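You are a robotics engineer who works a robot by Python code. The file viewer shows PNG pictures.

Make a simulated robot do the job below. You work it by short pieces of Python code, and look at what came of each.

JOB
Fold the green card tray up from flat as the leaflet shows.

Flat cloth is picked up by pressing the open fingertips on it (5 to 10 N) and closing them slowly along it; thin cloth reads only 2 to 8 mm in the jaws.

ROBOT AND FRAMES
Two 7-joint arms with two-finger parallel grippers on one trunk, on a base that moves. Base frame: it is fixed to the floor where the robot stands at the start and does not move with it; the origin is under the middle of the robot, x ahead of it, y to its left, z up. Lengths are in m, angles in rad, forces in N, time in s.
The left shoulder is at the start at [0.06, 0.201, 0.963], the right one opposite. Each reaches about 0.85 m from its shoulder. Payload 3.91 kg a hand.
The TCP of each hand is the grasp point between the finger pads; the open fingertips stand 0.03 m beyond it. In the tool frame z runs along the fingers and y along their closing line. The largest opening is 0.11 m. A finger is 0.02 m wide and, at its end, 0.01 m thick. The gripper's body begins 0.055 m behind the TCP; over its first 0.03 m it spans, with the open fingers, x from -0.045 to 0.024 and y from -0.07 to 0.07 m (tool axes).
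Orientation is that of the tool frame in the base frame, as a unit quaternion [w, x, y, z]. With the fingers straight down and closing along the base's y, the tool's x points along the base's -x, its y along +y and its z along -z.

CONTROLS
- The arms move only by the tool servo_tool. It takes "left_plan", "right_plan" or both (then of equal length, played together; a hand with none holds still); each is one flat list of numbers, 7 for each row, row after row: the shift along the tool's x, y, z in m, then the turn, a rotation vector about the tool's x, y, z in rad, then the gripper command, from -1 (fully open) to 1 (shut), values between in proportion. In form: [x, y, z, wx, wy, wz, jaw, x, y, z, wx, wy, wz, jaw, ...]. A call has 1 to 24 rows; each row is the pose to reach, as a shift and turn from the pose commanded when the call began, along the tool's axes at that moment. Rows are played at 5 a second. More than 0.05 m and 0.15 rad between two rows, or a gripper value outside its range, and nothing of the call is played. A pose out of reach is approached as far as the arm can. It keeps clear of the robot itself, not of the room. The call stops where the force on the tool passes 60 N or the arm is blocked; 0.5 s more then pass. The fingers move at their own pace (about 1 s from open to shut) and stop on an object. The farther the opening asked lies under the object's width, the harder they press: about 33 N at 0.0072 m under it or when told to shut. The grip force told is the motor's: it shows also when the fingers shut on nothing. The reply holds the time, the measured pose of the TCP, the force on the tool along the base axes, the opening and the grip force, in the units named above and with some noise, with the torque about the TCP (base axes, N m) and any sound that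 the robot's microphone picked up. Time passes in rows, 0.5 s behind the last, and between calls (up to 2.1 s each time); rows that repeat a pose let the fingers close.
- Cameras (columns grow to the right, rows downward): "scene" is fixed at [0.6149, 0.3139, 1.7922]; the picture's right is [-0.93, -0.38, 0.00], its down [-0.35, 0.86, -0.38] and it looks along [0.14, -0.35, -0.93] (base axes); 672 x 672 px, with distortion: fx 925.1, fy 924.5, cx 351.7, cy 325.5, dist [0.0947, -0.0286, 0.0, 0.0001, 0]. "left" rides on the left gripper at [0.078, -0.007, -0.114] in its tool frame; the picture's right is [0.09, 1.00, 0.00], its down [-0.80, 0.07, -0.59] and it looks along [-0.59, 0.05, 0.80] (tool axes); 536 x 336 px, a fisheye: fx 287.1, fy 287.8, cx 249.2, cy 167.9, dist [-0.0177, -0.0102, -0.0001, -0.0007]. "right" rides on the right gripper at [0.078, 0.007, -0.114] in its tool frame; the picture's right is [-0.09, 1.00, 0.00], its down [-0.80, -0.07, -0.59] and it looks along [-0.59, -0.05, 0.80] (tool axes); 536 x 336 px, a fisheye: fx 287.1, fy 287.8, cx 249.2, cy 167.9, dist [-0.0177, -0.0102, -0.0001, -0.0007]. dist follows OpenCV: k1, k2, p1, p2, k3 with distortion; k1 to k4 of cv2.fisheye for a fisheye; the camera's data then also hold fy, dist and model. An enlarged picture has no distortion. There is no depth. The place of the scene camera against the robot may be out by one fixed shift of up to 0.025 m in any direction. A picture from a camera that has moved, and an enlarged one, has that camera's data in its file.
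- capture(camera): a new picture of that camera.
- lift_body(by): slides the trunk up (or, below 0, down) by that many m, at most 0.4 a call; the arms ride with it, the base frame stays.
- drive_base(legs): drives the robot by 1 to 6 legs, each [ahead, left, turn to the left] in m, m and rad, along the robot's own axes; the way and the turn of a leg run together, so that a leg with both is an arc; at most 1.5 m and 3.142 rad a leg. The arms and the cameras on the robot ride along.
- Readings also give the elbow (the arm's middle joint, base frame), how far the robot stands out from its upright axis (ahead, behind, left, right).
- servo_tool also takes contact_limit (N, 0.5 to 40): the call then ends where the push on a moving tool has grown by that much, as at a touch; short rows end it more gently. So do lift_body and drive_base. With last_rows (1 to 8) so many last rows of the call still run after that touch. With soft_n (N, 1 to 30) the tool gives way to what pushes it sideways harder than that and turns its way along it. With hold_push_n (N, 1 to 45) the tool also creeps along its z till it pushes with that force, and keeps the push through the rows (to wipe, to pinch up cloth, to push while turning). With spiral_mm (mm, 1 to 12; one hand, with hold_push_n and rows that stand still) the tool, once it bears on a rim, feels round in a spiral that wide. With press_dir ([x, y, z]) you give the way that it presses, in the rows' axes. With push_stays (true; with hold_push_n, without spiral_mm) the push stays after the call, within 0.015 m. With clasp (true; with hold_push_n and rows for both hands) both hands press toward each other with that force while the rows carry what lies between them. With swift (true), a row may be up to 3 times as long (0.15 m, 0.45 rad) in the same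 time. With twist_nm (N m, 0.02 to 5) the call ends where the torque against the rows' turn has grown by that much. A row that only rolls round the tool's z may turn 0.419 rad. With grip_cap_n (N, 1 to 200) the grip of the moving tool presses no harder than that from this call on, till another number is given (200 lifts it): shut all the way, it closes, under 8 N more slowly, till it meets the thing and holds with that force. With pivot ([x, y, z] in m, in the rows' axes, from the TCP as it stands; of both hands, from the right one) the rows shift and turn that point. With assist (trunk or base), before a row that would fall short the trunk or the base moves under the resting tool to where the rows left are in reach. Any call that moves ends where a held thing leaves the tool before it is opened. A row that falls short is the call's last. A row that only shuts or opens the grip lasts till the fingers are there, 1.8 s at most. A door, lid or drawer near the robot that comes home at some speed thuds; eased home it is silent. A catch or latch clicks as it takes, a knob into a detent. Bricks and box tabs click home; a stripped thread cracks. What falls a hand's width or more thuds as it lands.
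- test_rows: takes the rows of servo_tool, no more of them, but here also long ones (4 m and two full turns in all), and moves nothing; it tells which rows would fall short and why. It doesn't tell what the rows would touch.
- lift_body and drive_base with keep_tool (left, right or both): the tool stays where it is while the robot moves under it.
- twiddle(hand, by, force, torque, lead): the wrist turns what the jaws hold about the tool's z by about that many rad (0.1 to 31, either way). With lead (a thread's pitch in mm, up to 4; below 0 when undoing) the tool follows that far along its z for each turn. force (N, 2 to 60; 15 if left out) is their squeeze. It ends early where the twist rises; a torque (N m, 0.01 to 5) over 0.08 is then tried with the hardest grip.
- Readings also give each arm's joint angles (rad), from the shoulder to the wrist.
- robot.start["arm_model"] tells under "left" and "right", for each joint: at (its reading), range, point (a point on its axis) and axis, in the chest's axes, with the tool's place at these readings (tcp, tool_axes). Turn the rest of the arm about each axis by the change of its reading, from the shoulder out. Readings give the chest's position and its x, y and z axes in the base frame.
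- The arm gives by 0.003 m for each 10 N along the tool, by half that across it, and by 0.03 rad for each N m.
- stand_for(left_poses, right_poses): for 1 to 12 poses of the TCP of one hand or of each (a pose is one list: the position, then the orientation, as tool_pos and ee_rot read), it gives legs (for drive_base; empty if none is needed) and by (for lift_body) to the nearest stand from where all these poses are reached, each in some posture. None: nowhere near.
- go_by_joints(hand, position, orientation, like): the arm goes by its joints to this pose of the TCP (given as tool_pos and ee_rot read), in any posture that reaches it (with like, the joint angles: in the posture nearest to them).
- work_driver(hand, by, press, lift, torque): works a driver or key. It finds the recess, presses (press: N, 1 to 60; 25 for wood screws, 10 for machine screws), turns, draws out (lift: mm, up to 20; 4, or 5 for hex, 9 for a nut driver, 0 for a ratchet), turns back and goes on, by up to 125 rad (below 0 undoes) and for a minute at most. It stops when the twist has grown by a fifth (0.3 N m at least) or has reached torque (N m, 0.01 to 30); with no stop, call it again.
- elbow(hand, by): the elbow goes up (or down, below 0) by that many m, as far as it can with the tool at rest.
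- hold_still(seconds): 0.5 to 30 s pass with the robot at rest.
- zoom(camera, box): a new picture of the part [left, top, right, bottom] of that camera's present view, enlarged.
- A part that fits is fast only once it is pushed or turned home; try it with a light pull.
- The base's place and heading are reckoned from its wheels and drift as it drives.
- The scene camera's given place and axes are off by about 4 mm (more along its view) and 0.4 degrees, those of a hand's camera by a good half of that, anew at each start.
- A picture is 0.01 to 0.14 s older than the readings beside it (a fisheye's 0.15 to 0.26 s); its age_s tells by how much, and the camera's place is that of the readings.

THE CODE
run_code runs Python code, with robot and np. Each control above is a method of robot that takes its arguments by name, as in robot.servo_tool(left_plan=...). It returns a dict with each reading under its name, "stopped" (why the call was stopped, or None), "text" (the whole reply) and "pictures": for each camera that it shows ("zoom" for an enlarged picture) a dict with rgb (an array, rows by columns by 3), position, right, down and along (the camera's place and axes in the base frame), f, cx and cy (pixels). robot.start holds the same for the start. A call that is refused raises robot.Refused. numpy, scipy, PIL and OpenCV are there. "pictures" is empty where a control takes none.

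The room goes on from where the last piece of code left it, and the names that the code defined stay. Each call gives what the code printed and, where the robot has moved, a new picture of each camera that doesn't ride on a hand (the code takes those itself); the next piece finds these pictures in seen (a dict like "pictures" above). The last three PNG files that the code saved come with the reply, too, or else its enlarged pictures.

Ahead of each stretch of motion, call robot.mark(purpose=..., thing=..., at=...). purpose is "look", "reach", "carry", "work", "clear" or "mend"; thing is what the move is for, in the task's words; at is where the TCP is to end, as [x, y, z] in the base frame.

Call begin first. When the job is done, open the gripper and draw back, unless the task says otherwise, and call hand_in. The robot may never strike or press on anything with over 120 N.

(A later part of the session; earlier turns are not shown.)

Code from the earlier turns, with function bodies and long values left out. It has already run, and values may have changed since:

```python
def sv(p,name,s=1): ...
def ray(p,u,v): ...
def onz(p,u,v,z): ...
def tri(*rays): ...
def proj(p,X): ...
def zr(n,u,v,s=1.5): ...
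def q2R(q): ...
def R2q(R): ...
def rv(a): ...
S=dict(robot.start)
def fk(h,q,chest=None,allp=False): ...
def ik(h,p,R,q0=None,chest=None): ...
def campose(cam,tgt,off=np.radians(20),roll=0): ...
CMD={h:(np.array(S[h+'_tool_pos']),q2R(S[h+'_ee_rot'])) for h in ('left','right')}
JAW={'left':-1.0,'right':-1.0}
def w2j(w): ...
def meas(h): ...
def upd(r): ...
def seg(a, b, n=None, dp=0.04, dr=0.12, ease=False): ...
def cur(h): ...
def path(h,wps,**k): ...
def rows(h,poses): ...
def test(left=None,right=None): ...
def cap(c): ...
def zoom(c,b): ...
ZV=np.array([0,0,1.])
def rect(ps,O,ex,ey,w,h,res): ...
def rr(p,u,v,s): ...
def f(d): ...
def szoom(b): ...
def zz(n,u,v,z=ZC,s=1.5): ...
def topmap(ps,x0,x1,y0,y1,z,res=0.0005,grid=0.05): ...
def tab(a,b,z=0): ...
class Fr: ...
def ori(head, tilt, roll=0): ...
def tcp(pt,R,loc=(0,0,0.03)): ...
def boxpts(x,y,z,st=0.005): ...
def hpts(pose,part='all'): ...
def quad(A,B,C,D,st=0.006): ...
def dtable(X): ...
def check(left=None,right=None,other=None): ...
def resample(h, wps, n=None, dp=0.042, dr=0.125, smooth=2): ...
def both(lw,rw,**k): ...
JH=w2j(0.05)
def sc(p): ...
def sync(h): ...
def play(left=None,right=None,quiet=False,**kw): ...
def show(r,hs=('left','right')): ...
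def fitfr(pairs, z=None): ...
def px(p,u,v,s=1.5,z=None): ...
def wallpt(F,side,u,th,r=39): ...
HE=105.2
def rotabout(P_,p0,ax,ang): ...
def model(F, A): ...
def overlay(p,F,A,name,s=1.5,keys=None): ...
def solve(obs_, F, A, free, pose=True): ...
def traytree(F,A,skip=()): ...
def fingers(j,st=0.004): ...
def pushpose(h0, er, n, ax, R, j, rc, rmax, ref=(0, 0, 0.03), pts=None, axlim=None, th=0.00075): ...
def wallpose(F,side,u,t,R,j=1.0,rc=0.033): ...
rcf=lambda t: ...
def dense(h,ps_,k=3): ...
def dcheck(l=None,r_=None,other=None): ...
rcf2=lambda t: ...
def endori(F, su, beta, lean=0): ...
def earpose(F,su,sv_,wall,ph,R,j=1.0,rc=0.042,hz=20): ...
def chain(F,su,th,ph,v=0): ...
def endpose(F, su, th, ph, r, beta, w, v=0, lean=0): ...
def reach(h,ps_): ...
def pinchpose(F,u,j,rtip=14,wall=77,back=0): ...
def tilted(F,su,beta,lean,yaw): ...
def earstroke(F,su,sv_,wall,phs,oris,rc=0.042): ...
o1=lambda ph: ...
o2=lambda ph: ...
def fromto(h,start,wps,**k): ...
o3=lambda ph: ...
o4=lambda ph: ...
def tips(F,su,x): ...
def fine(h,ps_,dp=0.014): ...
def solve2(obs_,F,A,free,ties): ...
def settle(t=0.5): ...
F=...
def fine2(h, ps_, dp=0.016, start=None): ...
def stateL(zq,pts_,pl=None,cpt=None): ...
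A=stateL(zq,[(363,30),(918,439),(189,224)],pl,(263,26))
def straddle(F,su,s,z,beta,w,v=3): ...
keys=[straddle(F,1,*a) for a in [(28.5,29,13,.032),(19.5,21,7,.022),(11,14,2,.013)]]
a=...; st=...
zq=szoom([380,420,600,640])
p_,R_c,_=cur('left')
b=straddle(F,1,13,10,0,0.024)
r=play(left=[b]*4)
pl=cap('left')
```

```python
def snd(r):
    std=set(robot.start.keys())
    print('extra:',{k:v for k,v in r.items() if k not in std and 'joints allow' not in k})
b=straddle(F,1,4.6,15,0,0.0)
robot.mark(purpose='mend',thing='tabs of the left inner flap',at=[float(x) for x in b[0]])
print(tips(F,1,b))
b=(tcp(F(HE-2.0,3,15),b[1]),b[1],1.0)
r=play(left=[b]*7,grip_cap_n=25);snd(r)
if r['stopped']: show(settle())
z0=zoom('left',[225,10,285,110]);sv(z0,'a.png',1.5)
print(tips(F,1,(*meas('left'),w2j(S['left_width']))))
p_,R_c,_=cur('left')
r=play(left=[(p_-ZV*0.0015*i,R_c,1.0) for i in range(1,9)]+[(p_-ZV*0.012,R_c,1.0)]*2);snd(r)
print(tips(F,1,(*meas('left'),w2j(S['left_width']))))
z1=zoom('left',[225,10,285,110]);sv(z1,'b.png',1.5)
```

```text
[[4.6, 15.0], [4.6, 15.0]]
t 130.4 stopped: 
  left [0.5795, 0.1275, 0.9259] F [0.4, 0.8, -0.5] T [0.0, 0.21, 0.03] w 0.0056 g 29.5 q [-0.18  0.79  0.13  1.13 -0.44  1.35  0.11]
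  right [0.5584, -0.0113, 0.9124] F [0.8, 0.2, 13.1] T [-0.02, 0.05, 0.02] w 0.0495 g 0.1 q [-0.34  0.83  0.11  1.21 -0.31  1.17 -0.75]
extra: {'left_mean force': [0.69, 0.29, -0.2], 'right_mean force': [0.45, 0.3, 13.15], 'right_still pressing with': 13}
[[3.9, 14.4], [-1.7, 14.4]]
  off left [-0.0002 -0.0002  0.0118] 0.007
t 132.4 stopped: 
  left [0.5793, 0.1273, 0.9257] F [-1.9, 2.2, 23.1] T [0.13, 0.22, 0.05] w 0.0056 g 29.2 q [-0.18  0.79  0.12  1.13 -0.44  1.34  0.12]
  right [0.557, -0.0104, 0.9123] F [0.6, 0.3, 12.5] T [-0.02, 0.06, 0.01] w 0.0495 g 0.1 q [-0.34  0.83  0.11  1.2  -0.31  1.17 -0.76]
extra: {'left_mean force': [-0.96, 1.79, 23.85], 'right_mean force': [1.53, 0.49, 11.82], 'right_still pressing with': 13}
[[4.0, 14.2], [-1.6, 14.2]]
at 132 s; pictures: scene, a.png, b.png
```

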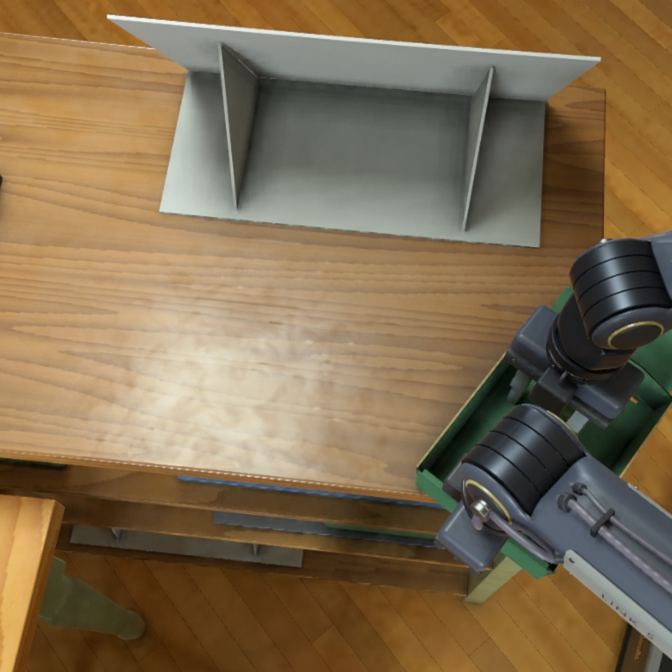

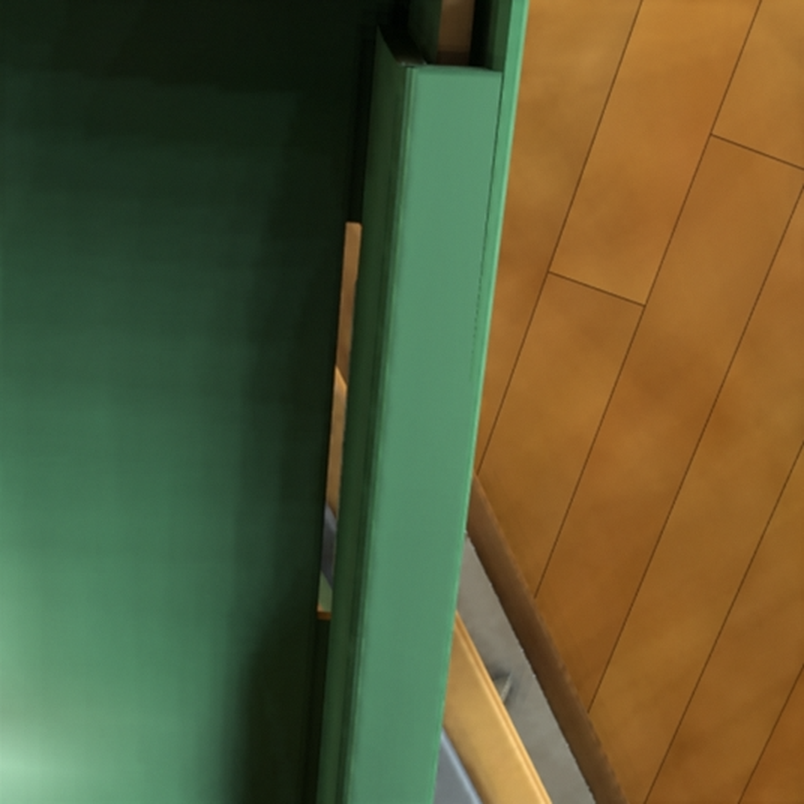

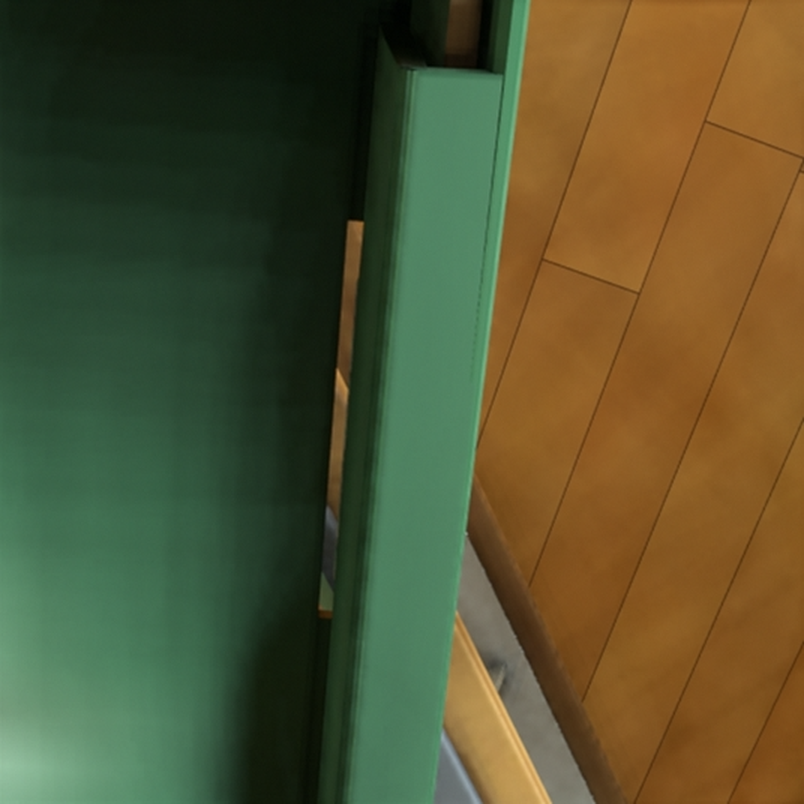

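```python
def hold_rows(h,n,jaw,**kw):
    r=robot.servo_tool(**{h+'_plan':[0,0,0,0,0,0,jaw]*n},**kw);upd(r);JAW[h]=jaw
    for k in CMD: sync(k)
    show(r);snd(r);return r
r=hold_rows('left',6,1.0,grip_cap_n=16)
print(tips(F,1,(*meas('left'),w2j(S['left_width']))))
z1=zoom('left',[225,10,285,110]);sv(z1,'b.png',1.5)
```

```text
t 133.7 stopped: 
  left [0.579, 0.127, 0.921] F [-0.6, 1.8, 16.3] T [0.05, 0.05, 0.01] w 0.0062 g 14.9 q [-0.18  0.79  0.12  1.14 -0.44  1.32  0.12]
  right [0.557, -0.0104, 0.9123] F [1.1, -0.3, 11.7] T [-0.03, 0.06, 0.0] w 0.0495 g 0.1 q [-0.34  0.83  0.11  1.2  -0.31  1.17 -0.76]
extra: {'left_mean force': [-1.65, 2.2, 19.4], 'right_mean force': [1.14, 0.17, 12.49], 'right_still pressing with': 13}
[[4.7, 9.5], [-1.5, 9.5]]
at 134 s; pictures: scene, b.png
```

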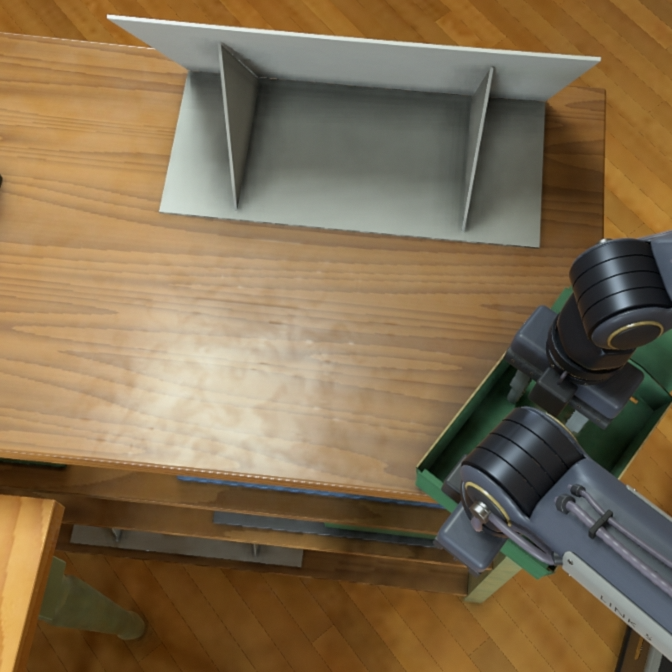

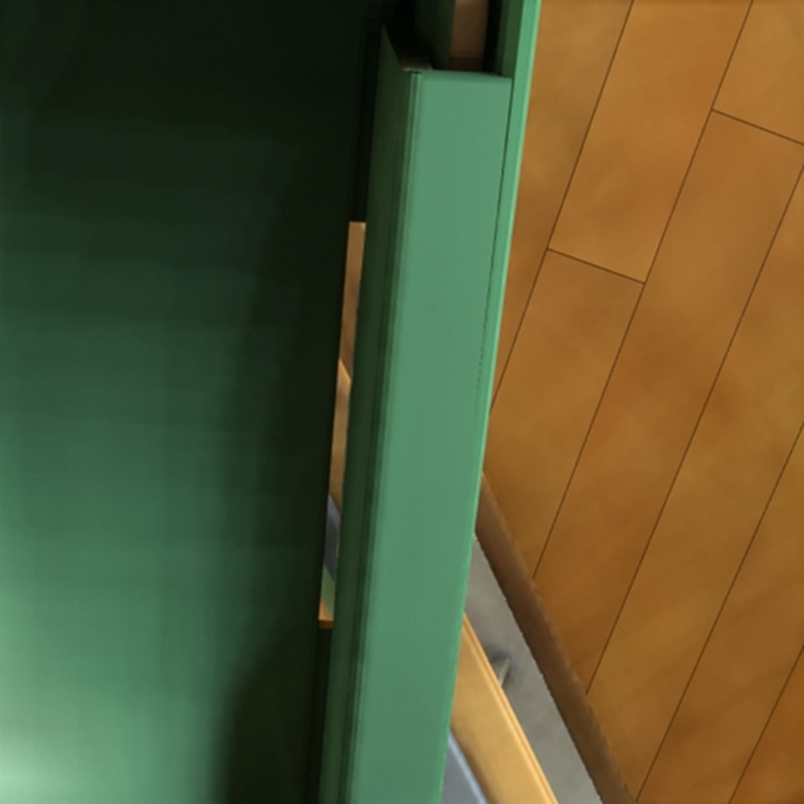

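```python
za=zoom('left',[240,2,280,42]);print(za['f']);sv(za,'a.png',2)
zb=zoom('left',[228,70,268,110]);sv(zb,'b.png',2)
zc=szoom([405,455,445,495]);sv(zc,'c.png',1.5)
print(F.inv(za['position']))
```

```text
1999.5
[ 95.0895  81.6148 152.9   ]
at 134 s; pictures: a.png, b.png, c.png
```

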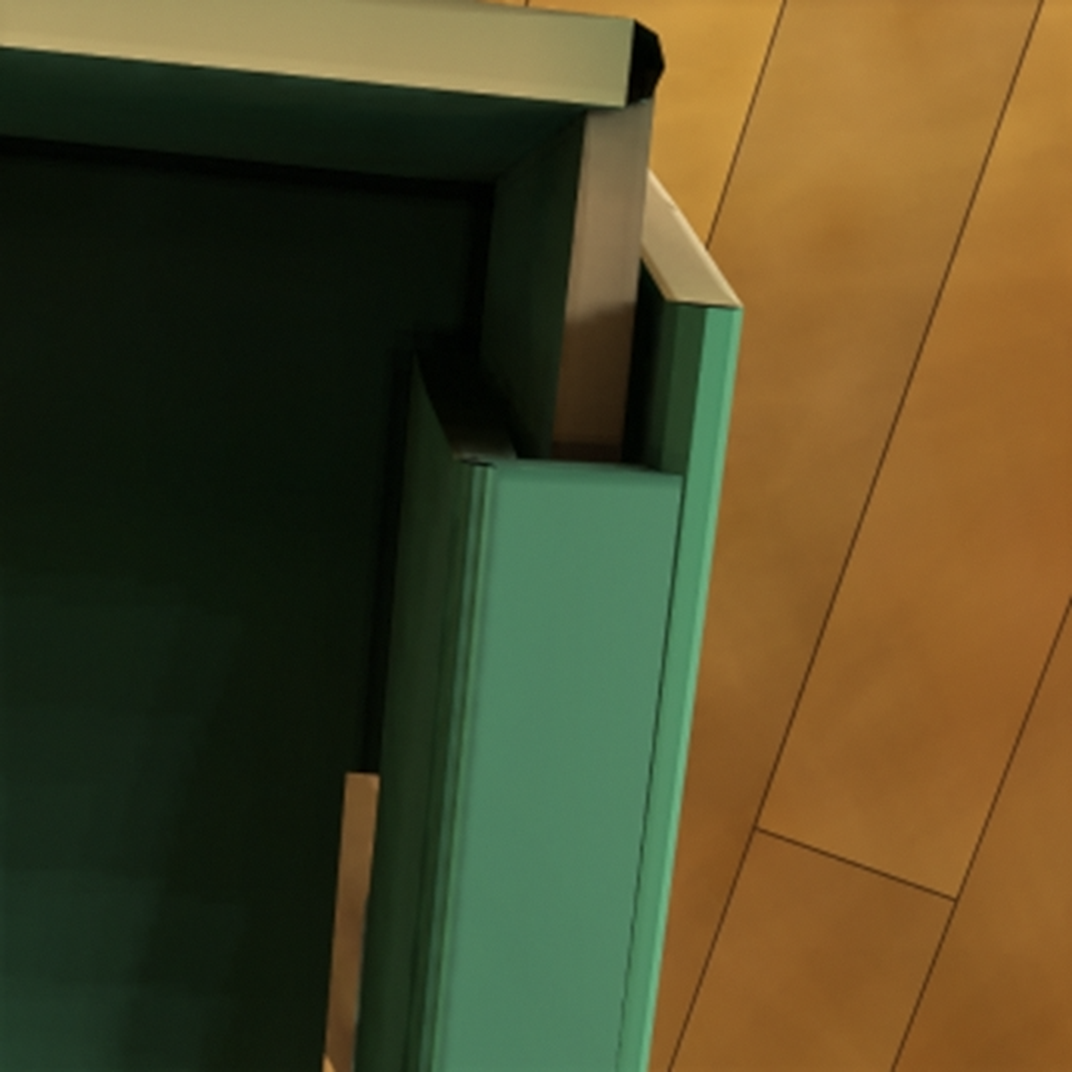

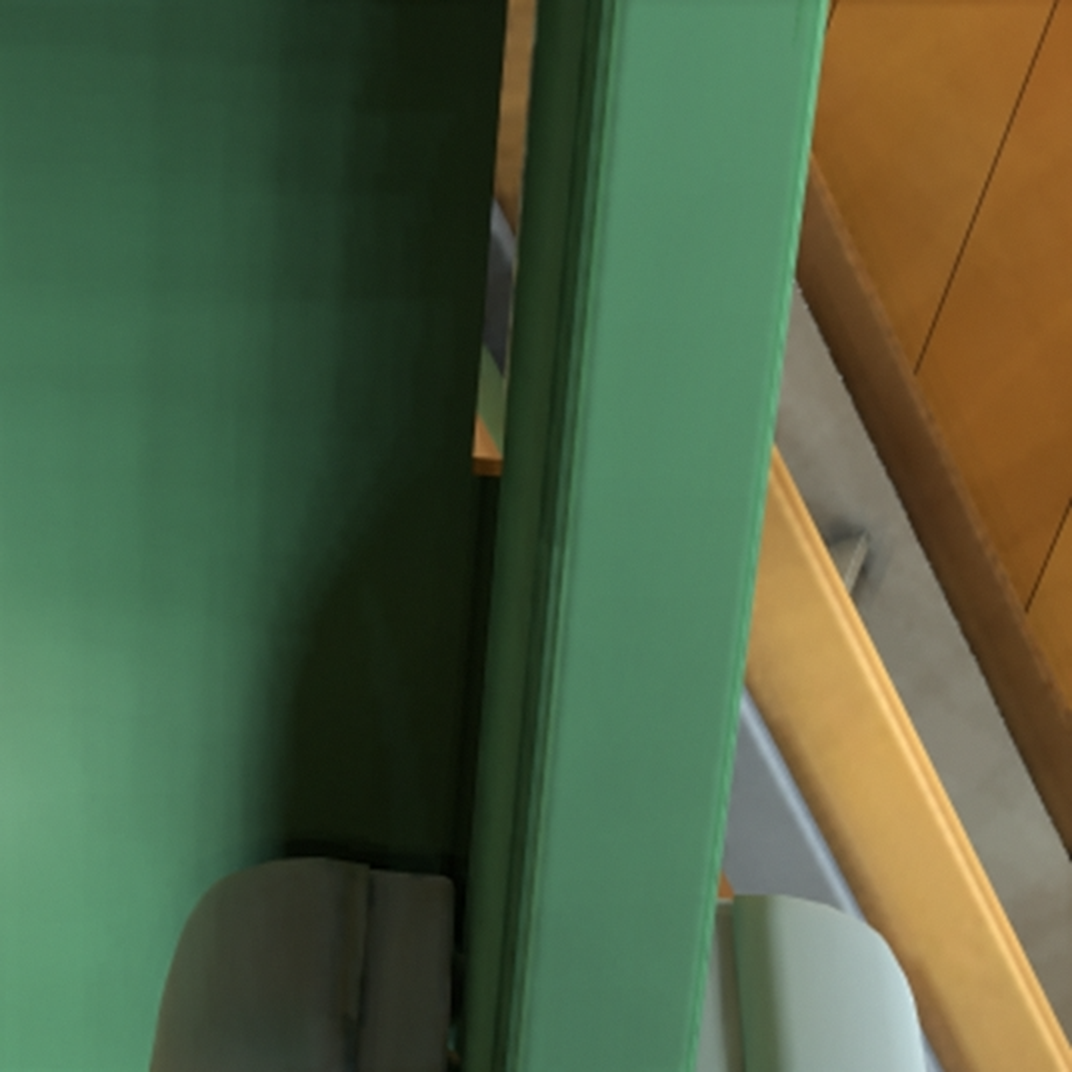

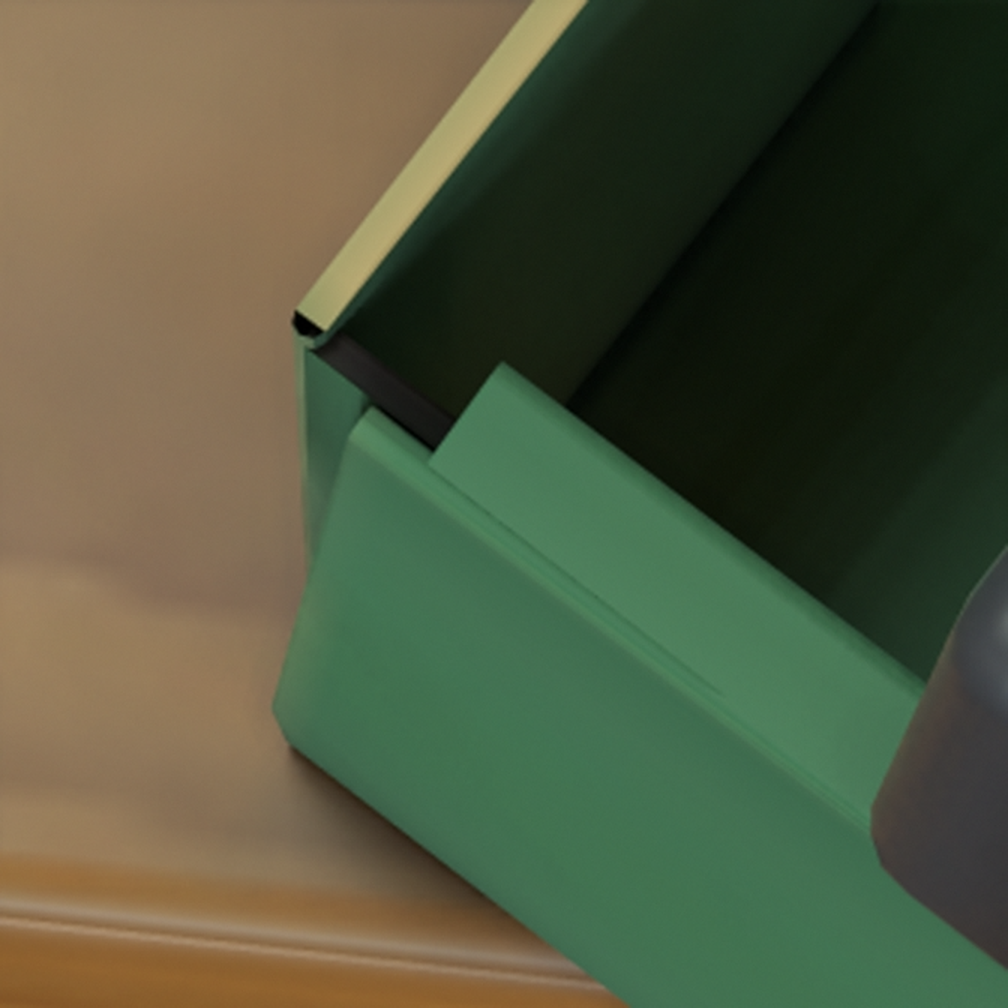

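```python
r=hold_rows('left',6,1.0,grip_cap_n=8)
print(tips(F,1,(*meas('left'),w2j(S['left_width']))))
za=zoom('left',[240,0,280,40]);sv(za,'a.png',2)
r=hold_rows('left',5,w2j(0.014))
print(tips(F,1,(*meas('left'),w2j(S['left_width']))))
z1=zoom('left',[215,0,295,110]);sv(z1,'b.png',2)
sv(cap('left'),'c.png',2)
```

```text
t 135.0 stopped: 
  left [0.5786, 0.1269, 0.9186] F [1.4, 2.7, 7.2] T [0.07, -0.04, 0.03] w 0.0061 g 7.6 q [-0.17  0.79  0.12  1.15 -0.44  1.32  0.12]
  right [0.557, -0.0104, 0.9123] F [0.4, 0.2, 12.9] T [-0.04, 0.03, -0.01] w 0.0495 g 0.1 q [-0.34  0.83  0.11  1.2  -0.31  1.17 -0.75]
extra: {'left_mean force': [0.72, 2.31, 10.35], 'right_mean force': [0.41, 0.13, 12.42], 'right_still pressing with': 13}
[[5.0, 7.1], [-1.1, 7.1]]
t 137.0 stopped: 
  left [0.5791, 0.1253, 0.9185] F [-1.2, -0.7, -0.1] T [-0.04, 0.02, -0.01] w 0.0143 g 0.2 q [-0.17  0.79  0.12  1.15 -0.44  1.32  0.12]
  right [0.557, -0.0105, 0.9123] F [1.1, 0.6, 14.3] T [-0.05, 0.08, 0.01] w 0.0495 g 0.1 q [-0.34  0.83  0.11  1.21 -0.31  1.17 -0.75]
extra: {'left_mean force': [-0.15, -0.45, -0.21], 'right_mean force': [0.73, 0.05, 13.26], 'right_still pressing with': 13}
[[10.5, 7.0], [-3.8, 7.0]]
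at 137 s; pictures: scene, a.png, b.png, c.png
```

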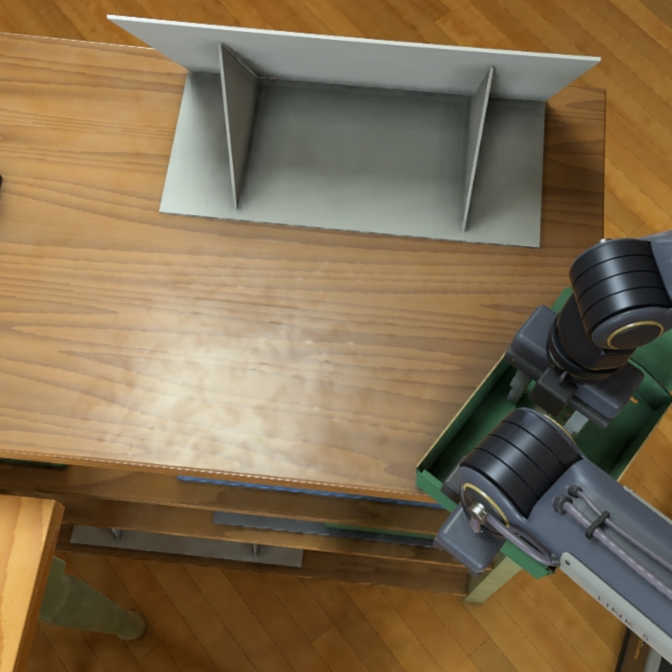

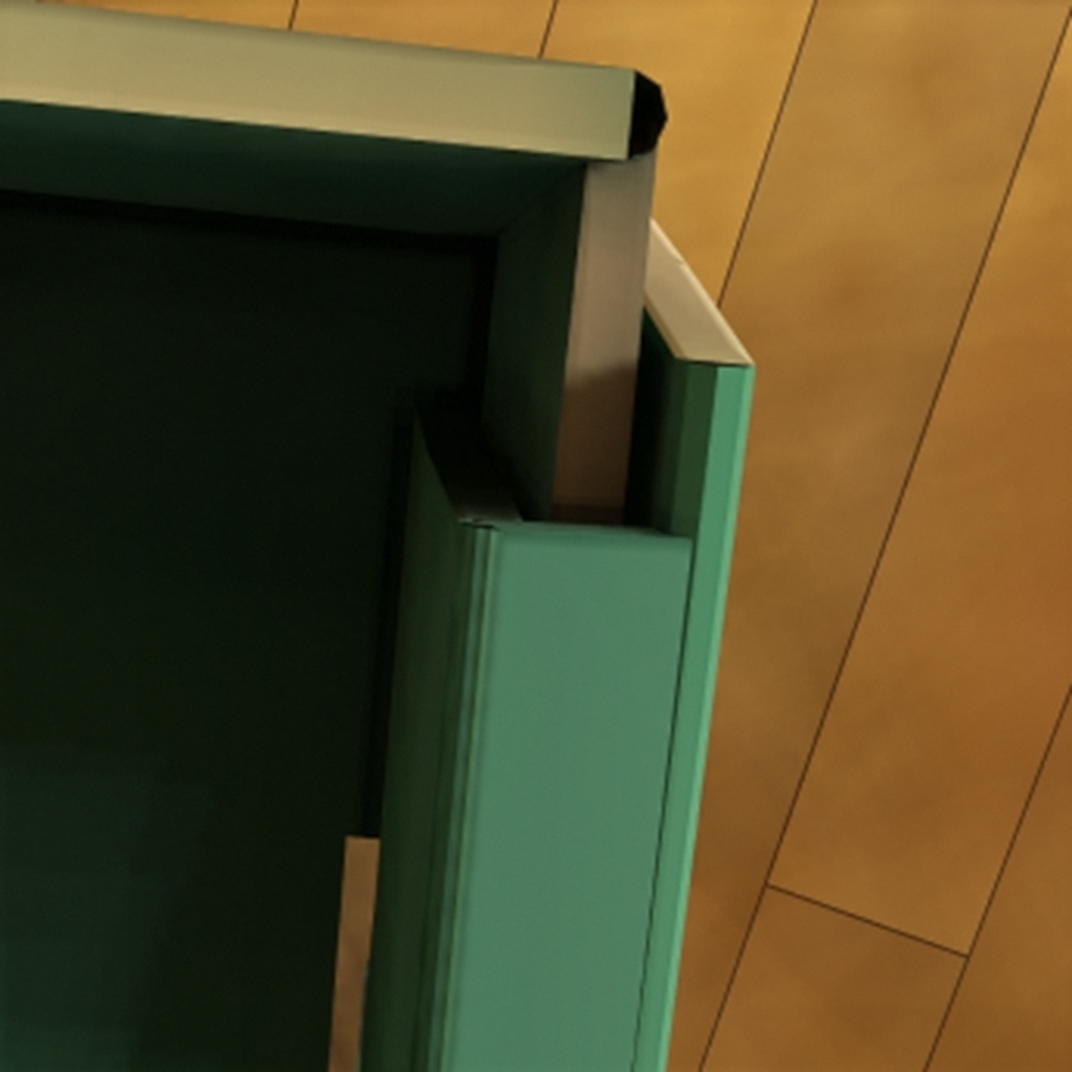

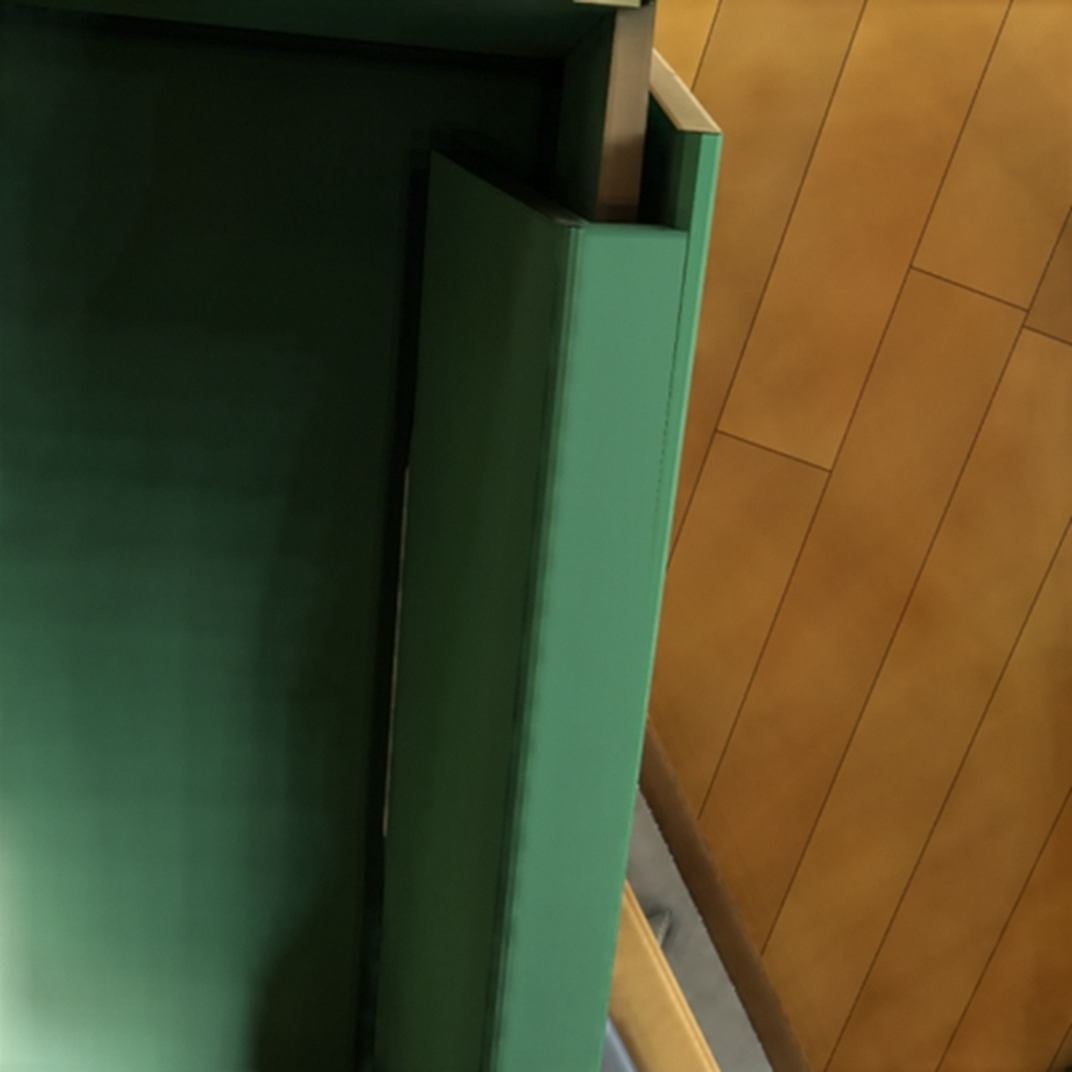

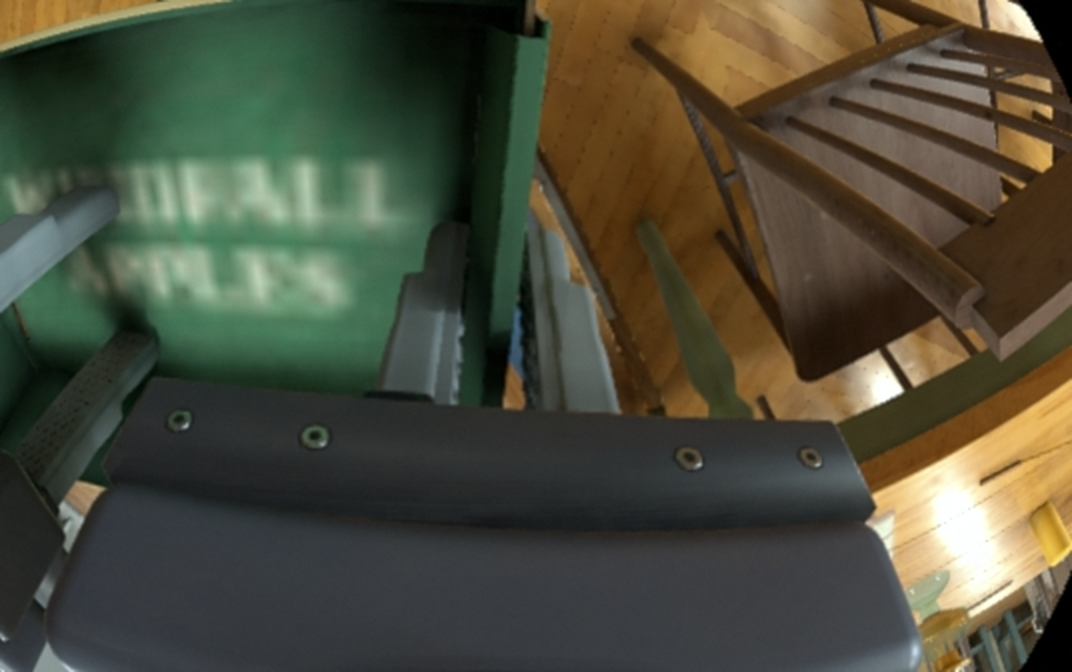

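```python
print(tips(F,1,cur('left')))
keys=[straddle(F,1,*a) for a in [(7,9,-2,.0105),(4,9,-3,.0105),(2,9,-3,.0105),(0,9,-3,.0105),(-2,9,-3,.0105)]]
check(keys,None)
robot.mark(purpose='mend',thing='tabs of the left inner flap',at=[float(x) for x in keys[-1][0]])
r=play(left=[keys[0]]*2+keys+[keys[-1]]*3,grip_cap_n=200);snd(r)
print(tips(F,1,(*meas('left'),w2j(S['left_width']))))
z1=zoom('left',[225,0,305,110]);sv(z1,'b.png',2)
```

```text
[[10.4, 7.0], [-3.6, 7.0]]
5 rows {'hands': (0.0271, 0), 'L stand': (0.2513, 0), 'L body-table': (0.0919, 4), 'L fing-table': (0.014, 0)}
  off left [-0.0028 -0.0038 -0.0041] 0.011
t 139.1 stopped: 
  left [0.579, 0.1301, 0.9166] F [-2.7, -9.8, 0.0] T [-0.27, 0.04, 0.03] w 0.0118 g 4.8 q [-0.19  0.8   0.1   1.14 -0.47  1.33  0.12]
  right [0.5575, -0.0102, 0.9134] F [1.4, 3.5, 13.0] T [0.03, 0.02, -0.01] w 0.05 g 0.0 q [-0.34  0.83  0.11  1.21 -0.31  1.17 -0.75]
extra: {'left_mean force': [-2.64, -8.74, 0.2], 'right_mean force': [1.41, 3.19, 13.68], 'right_still pressing with': 13}
[[3.3, 4.9], [-8.4, 5.4]]
at 139 s; pictures: scene, b.png
```

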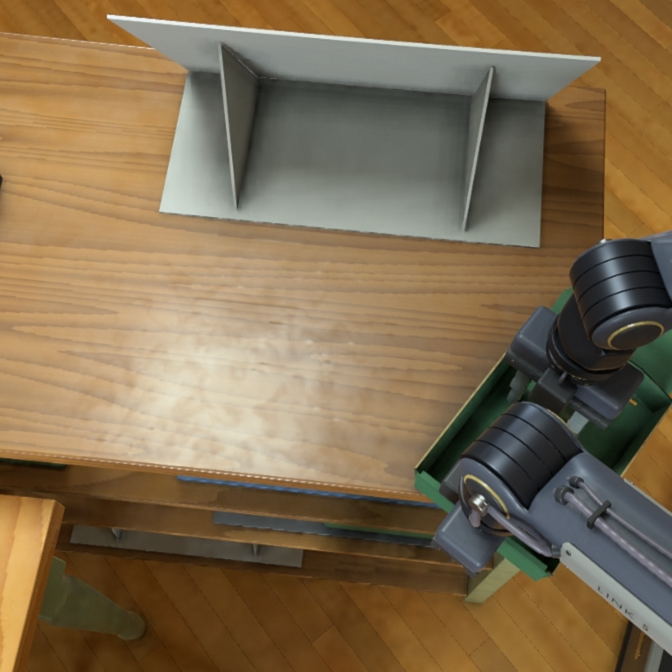

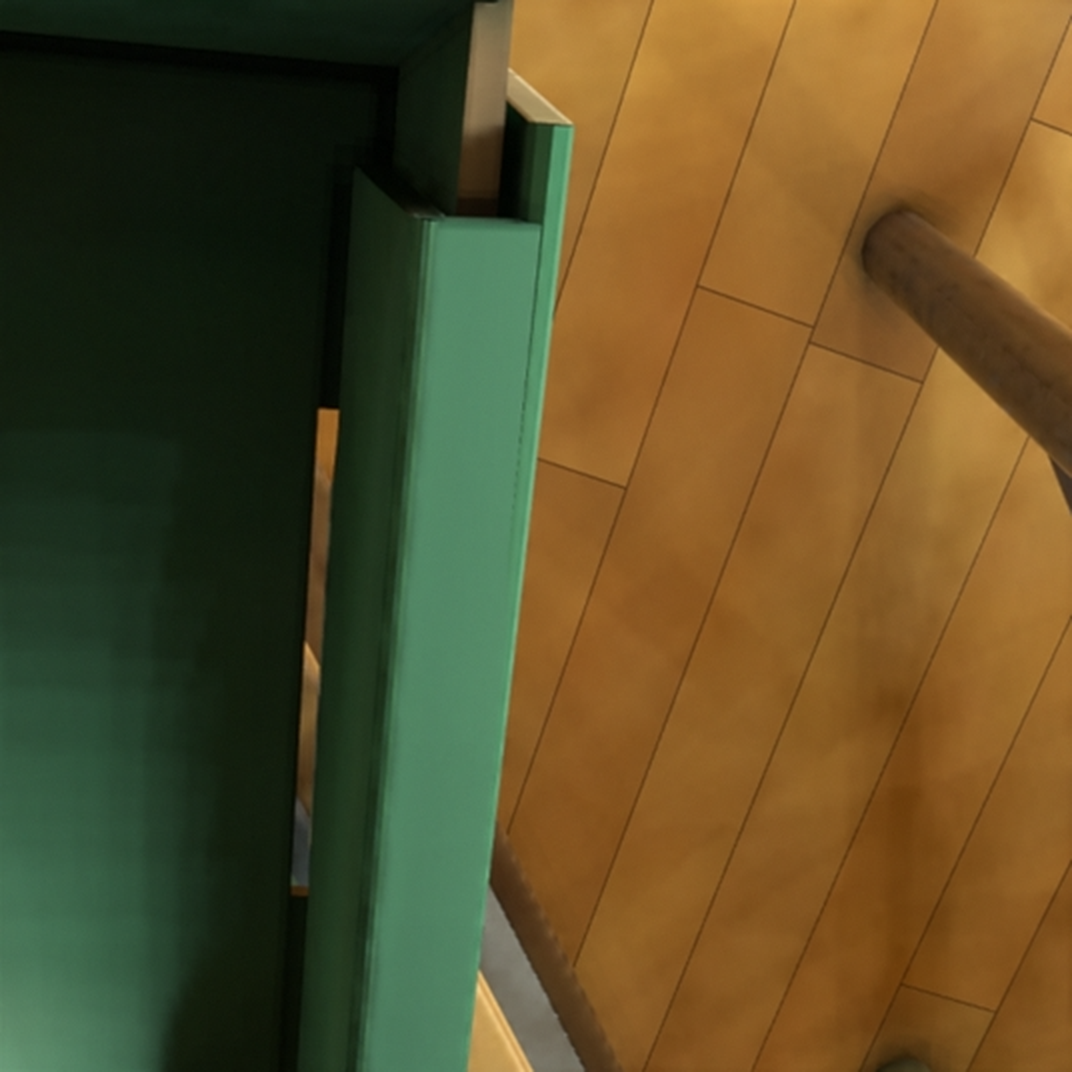

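```python
robot.mark(purpose='mend',thing='tabs of the left inner flap',at=[float(x) for x in F(HE-2,3,42)])
k=straddle(F,1,7,25,0,.0105)
r=play(left=[straddle(F,1,5,9,-1.5,.0105),straddle(F,1,7,16,0,.0105),k,k,k],quiet=True)
print(tips(F,1,(*meas('left'),w2j(S['left_width']))))
r=robot.servo_tool(right_plan=[0,0,0,0,0,0,JH]*5,hold_push_n=20,push_stays=True);upd(r)
for h in CMD: sync(h)
b=(tcp(F(HE-1.3,3,25),k[1]),k[1],1.0)
r=play(left=[b]*8,grip_cap_n=13);snd(r)
print(tips(F,1,(*meas('left'),w2j(S['left_width']))))
def rel(h,dz,n,jaw,hold=2,**kw):
    # straight down (dz<0) from the commanded pose
    d=meas(h)[1].T@np.array([0,0,dz]);pl_=[]
    for i in list(range(1,n+1))+[n]*hold: pl_+=[float(x) for x in d*i/n]+[0,0,0,jaw]
    r=robot.servo_tool(**{h+'_plan':pl_},**kw);upd(r);JAW[h]=jaw
    for k_ in CMD: sync(k_)
    show(r);snd(r);print(tips(F,1 if h=='left' else -1,(*meas(h),w2j(S[h+'_width']))));return r
r=rel('left',-0.012,6,1.0)
za=zoom('left',[240,0,280,40]);sv(za,'a.png',2)
```

```text
off left [0.0022 0.0027 0.0001] 0.006
[[3.7, 25.1], [-6.9, 25.1]]
  off left [-0.0002  0.0014 -0.0015] 0.007
t 143.1 stopped: 
  left [0.5796, 0.1286, 0.935] F [1.5, 2.9, 1.2] T [0.06, -0.19, 0.01] w 0.0058 g 13.5 q [-0.18  0.78  0.12  1.11 -0.44  1.38  0.1 ]
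  right [0.5576, -0.01, 0.9133] F [-0.3, -0.8, 20.9] T [-0.1, 0.16, -0.04] w 0.05 g 0.1 q [-0.34  0.83  0.11  1.2  -0.31  1.17 -0.75]
extra: {'left_mean force': [1.5, 2.19, 1.13], 'right_mean force': [-0.22, -0.6, 20.56], 'right_still pressing with': 20}
[[2.8, 23.5], [-3.0, 23.5]]
t 144.8 stopped: 
  left [0.5794, 0.1279, 0.931] F [0.2, 3.0, 15.1] T [0.1, -0.02, -0.05] w 0.0058 g 14.0 q [-0.18  0.79  0.12  1.11 -0.44  1.36  0.1 ]
  right [0.5576, -0.01, 0.9133] F [0.8, 0.4, 20.8] T [-0.1, 0.1, -0.01] w 0.05 g 0.1 q [-0.34  0.84  0.11  1.2  -0.31  1.17 -0.75]
extra: {'left_mean force': [-0.81, 3.23, 15.4], 'right_mean force': [0.36, -0.71, 20.67], 'right_still pressing with': 20}
[[3.5, 19.5], [-2.3, 19.5]]
at 145 s; pictures: scene, a.png
```

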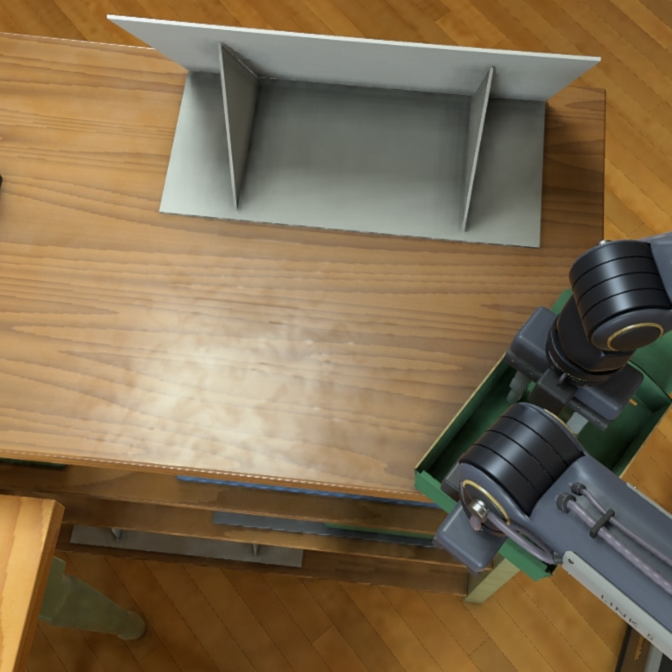

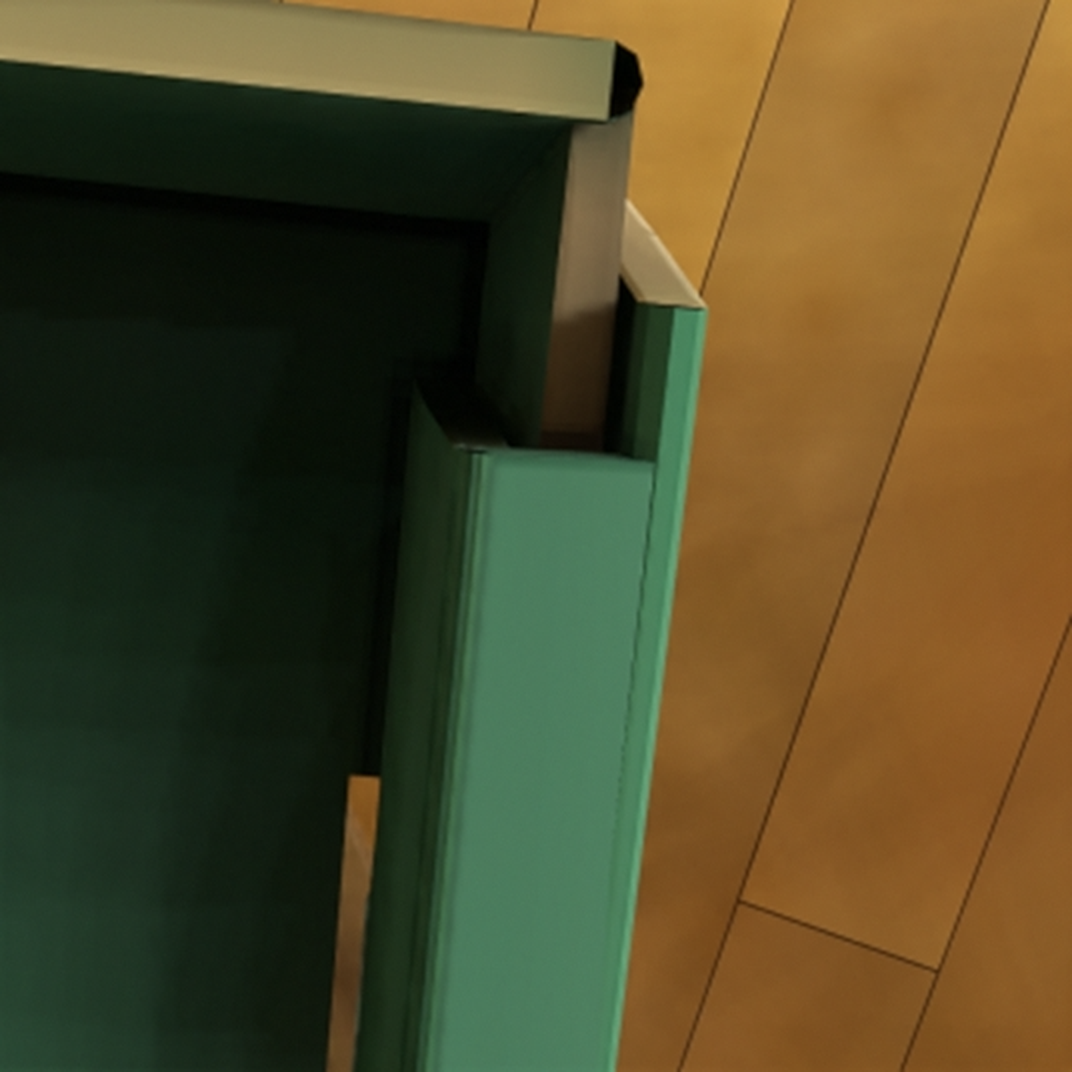

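```python
import inspect
from PIL import Image
pL=robot.capture(camera='left')['pictures']['left'];pR=robot.capture(camera='right')['pictures']['right']
Image.fromarray(pL['rgb']).resize((1072,672),Image.LANCZOS).save('L.png')
Image.fromarray(pR['rgb']).resize((1072,672),Image.LANCZOS).save('R.png')
z=szoom([380,230,672,640]);Image.fromarray(z['rgb']).save('S.png')
```

```text
at 145 s; pictures: L.png, R.png, S.png
```

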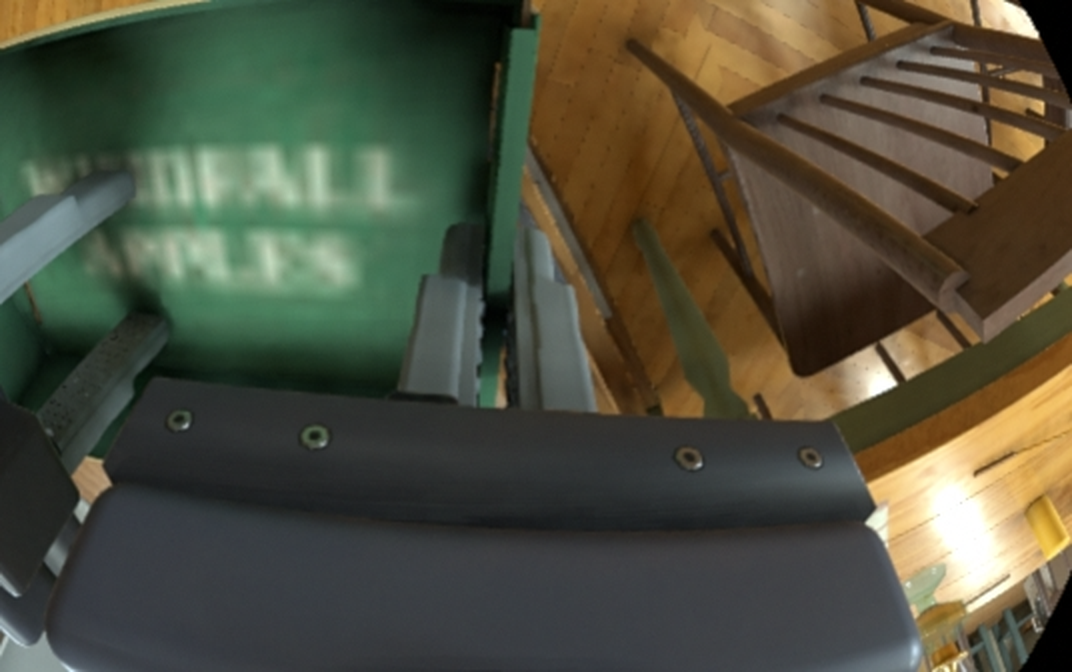

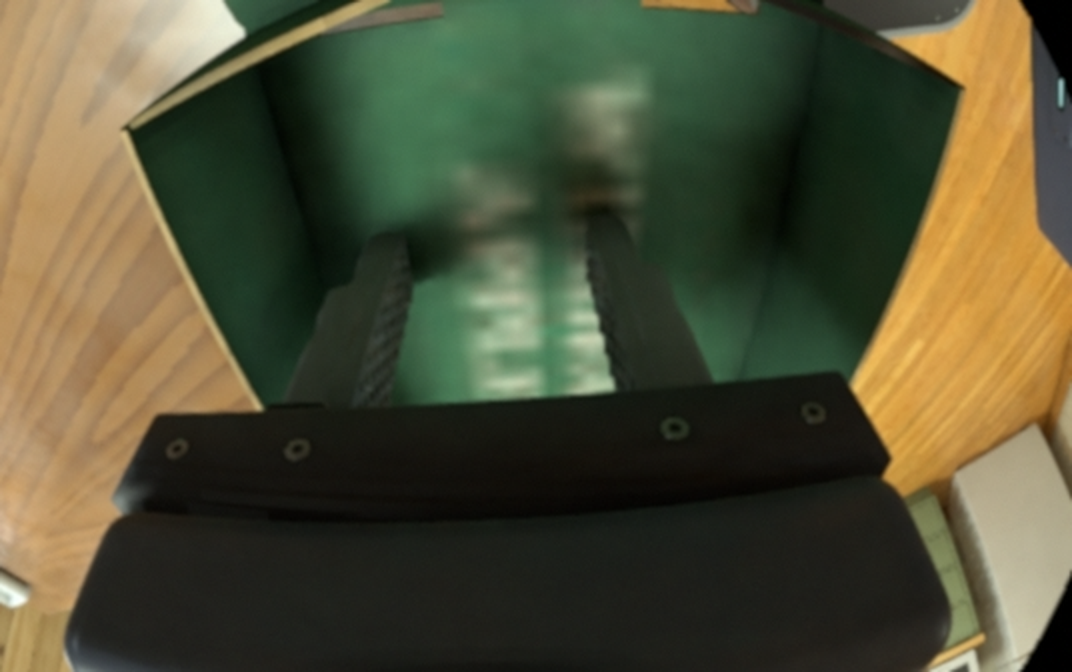

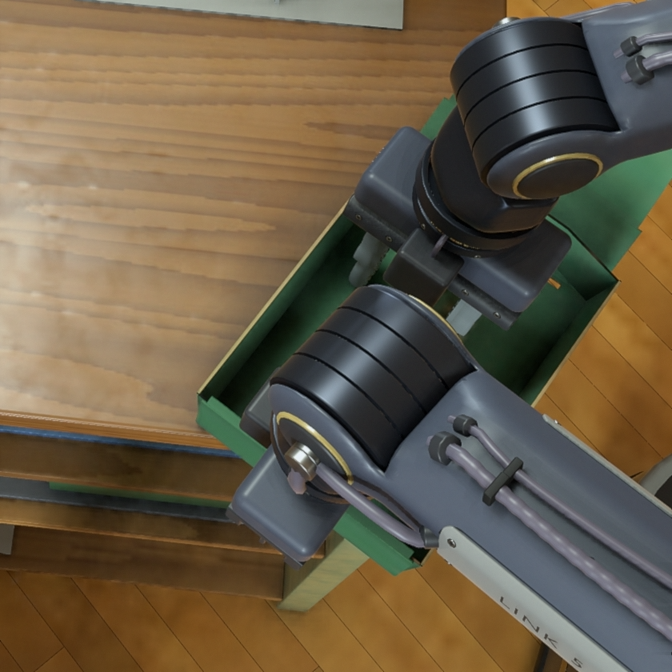

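```python
z1=zoom('left',[215,0,295,100]);Image.fromarray(z1['rgb']).save('a.png')
z2=zoom('left',[240,0,280,40]);Image.fromarray(z2['rgb']).save('b.png')
print(z1['rgb'].shape,z2['rgb'].shape)
print(tips(F,1,(*meas('left'),w2j(S['left_width']))), S['left_contact_force'])
print(F.inv(np.array(pL['position'])))
```

```text
(536, 536, 3) (536, 536, 3)
[[3.5, 19.5], [-2.3, 19.5]] [0.2, 3.0, 15.1]
[ 98.0338  80.8078 163.4   ]
at 145 s; pictures: a.png, b.png
```

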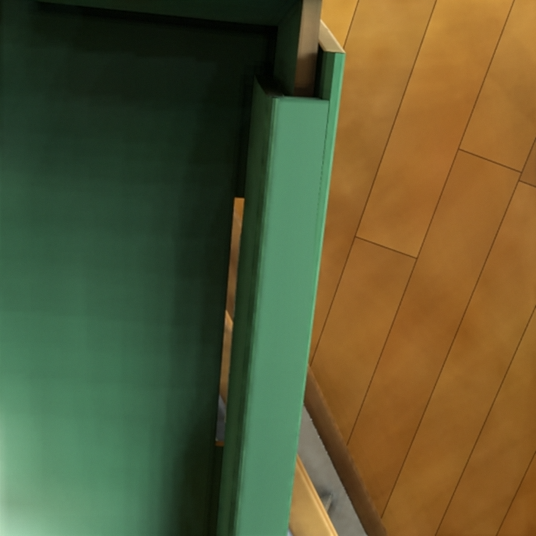

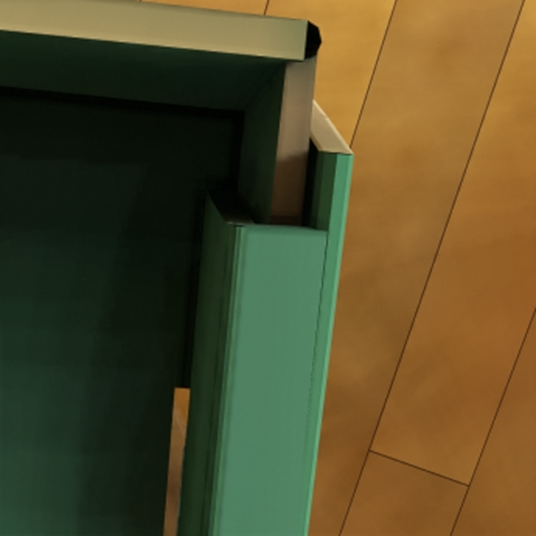

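```python
robot.mark(purpose='work',thing='left inner flap, tabs into the slots',at=[float(x) for x in meas('left')[0]+np.array([0,0,-0.007])])
r=rel('left',-0.014,7,1.0,hold=2,grip_cap_n=26)
z1=zoom('left',[215,0,295,100]);Image.fromarray(z1['rgb']).save('a.png')
z2=zoom('left',[240,0,280,40]);Image.fromarray(z2['rgb']).save('b.png')
```

```text
t 146.7 stopped: 
  left [0.5793, 0.1293, 0.928] F [0.2, 3.2, 35.5] T [0.18, 0.01, -0.05] w 0.0055 g 33.5 q [-0.18  0.79  0.12  1.13 -0.44  1.34  0.11]
  right [0.5574, -0.0102, 0.9133] F [2.8, 0.3, 21.4] T [-0.03, 0.14, -0.02] w 0.05 g 0.0 q [-0.34  0.84  0.11  1.2  -0.31  1.17 -0.75]
extra: {'left_mean force': [1.11, 3.79, 35.21], 'right_mean force': [2.52, -0.19, 20.37], 'right_still pressing with': 20}
[[2.1, 16.5], [-3.4, 16.5]]
at 147 s; pictures: scene, a.png, b.png
```

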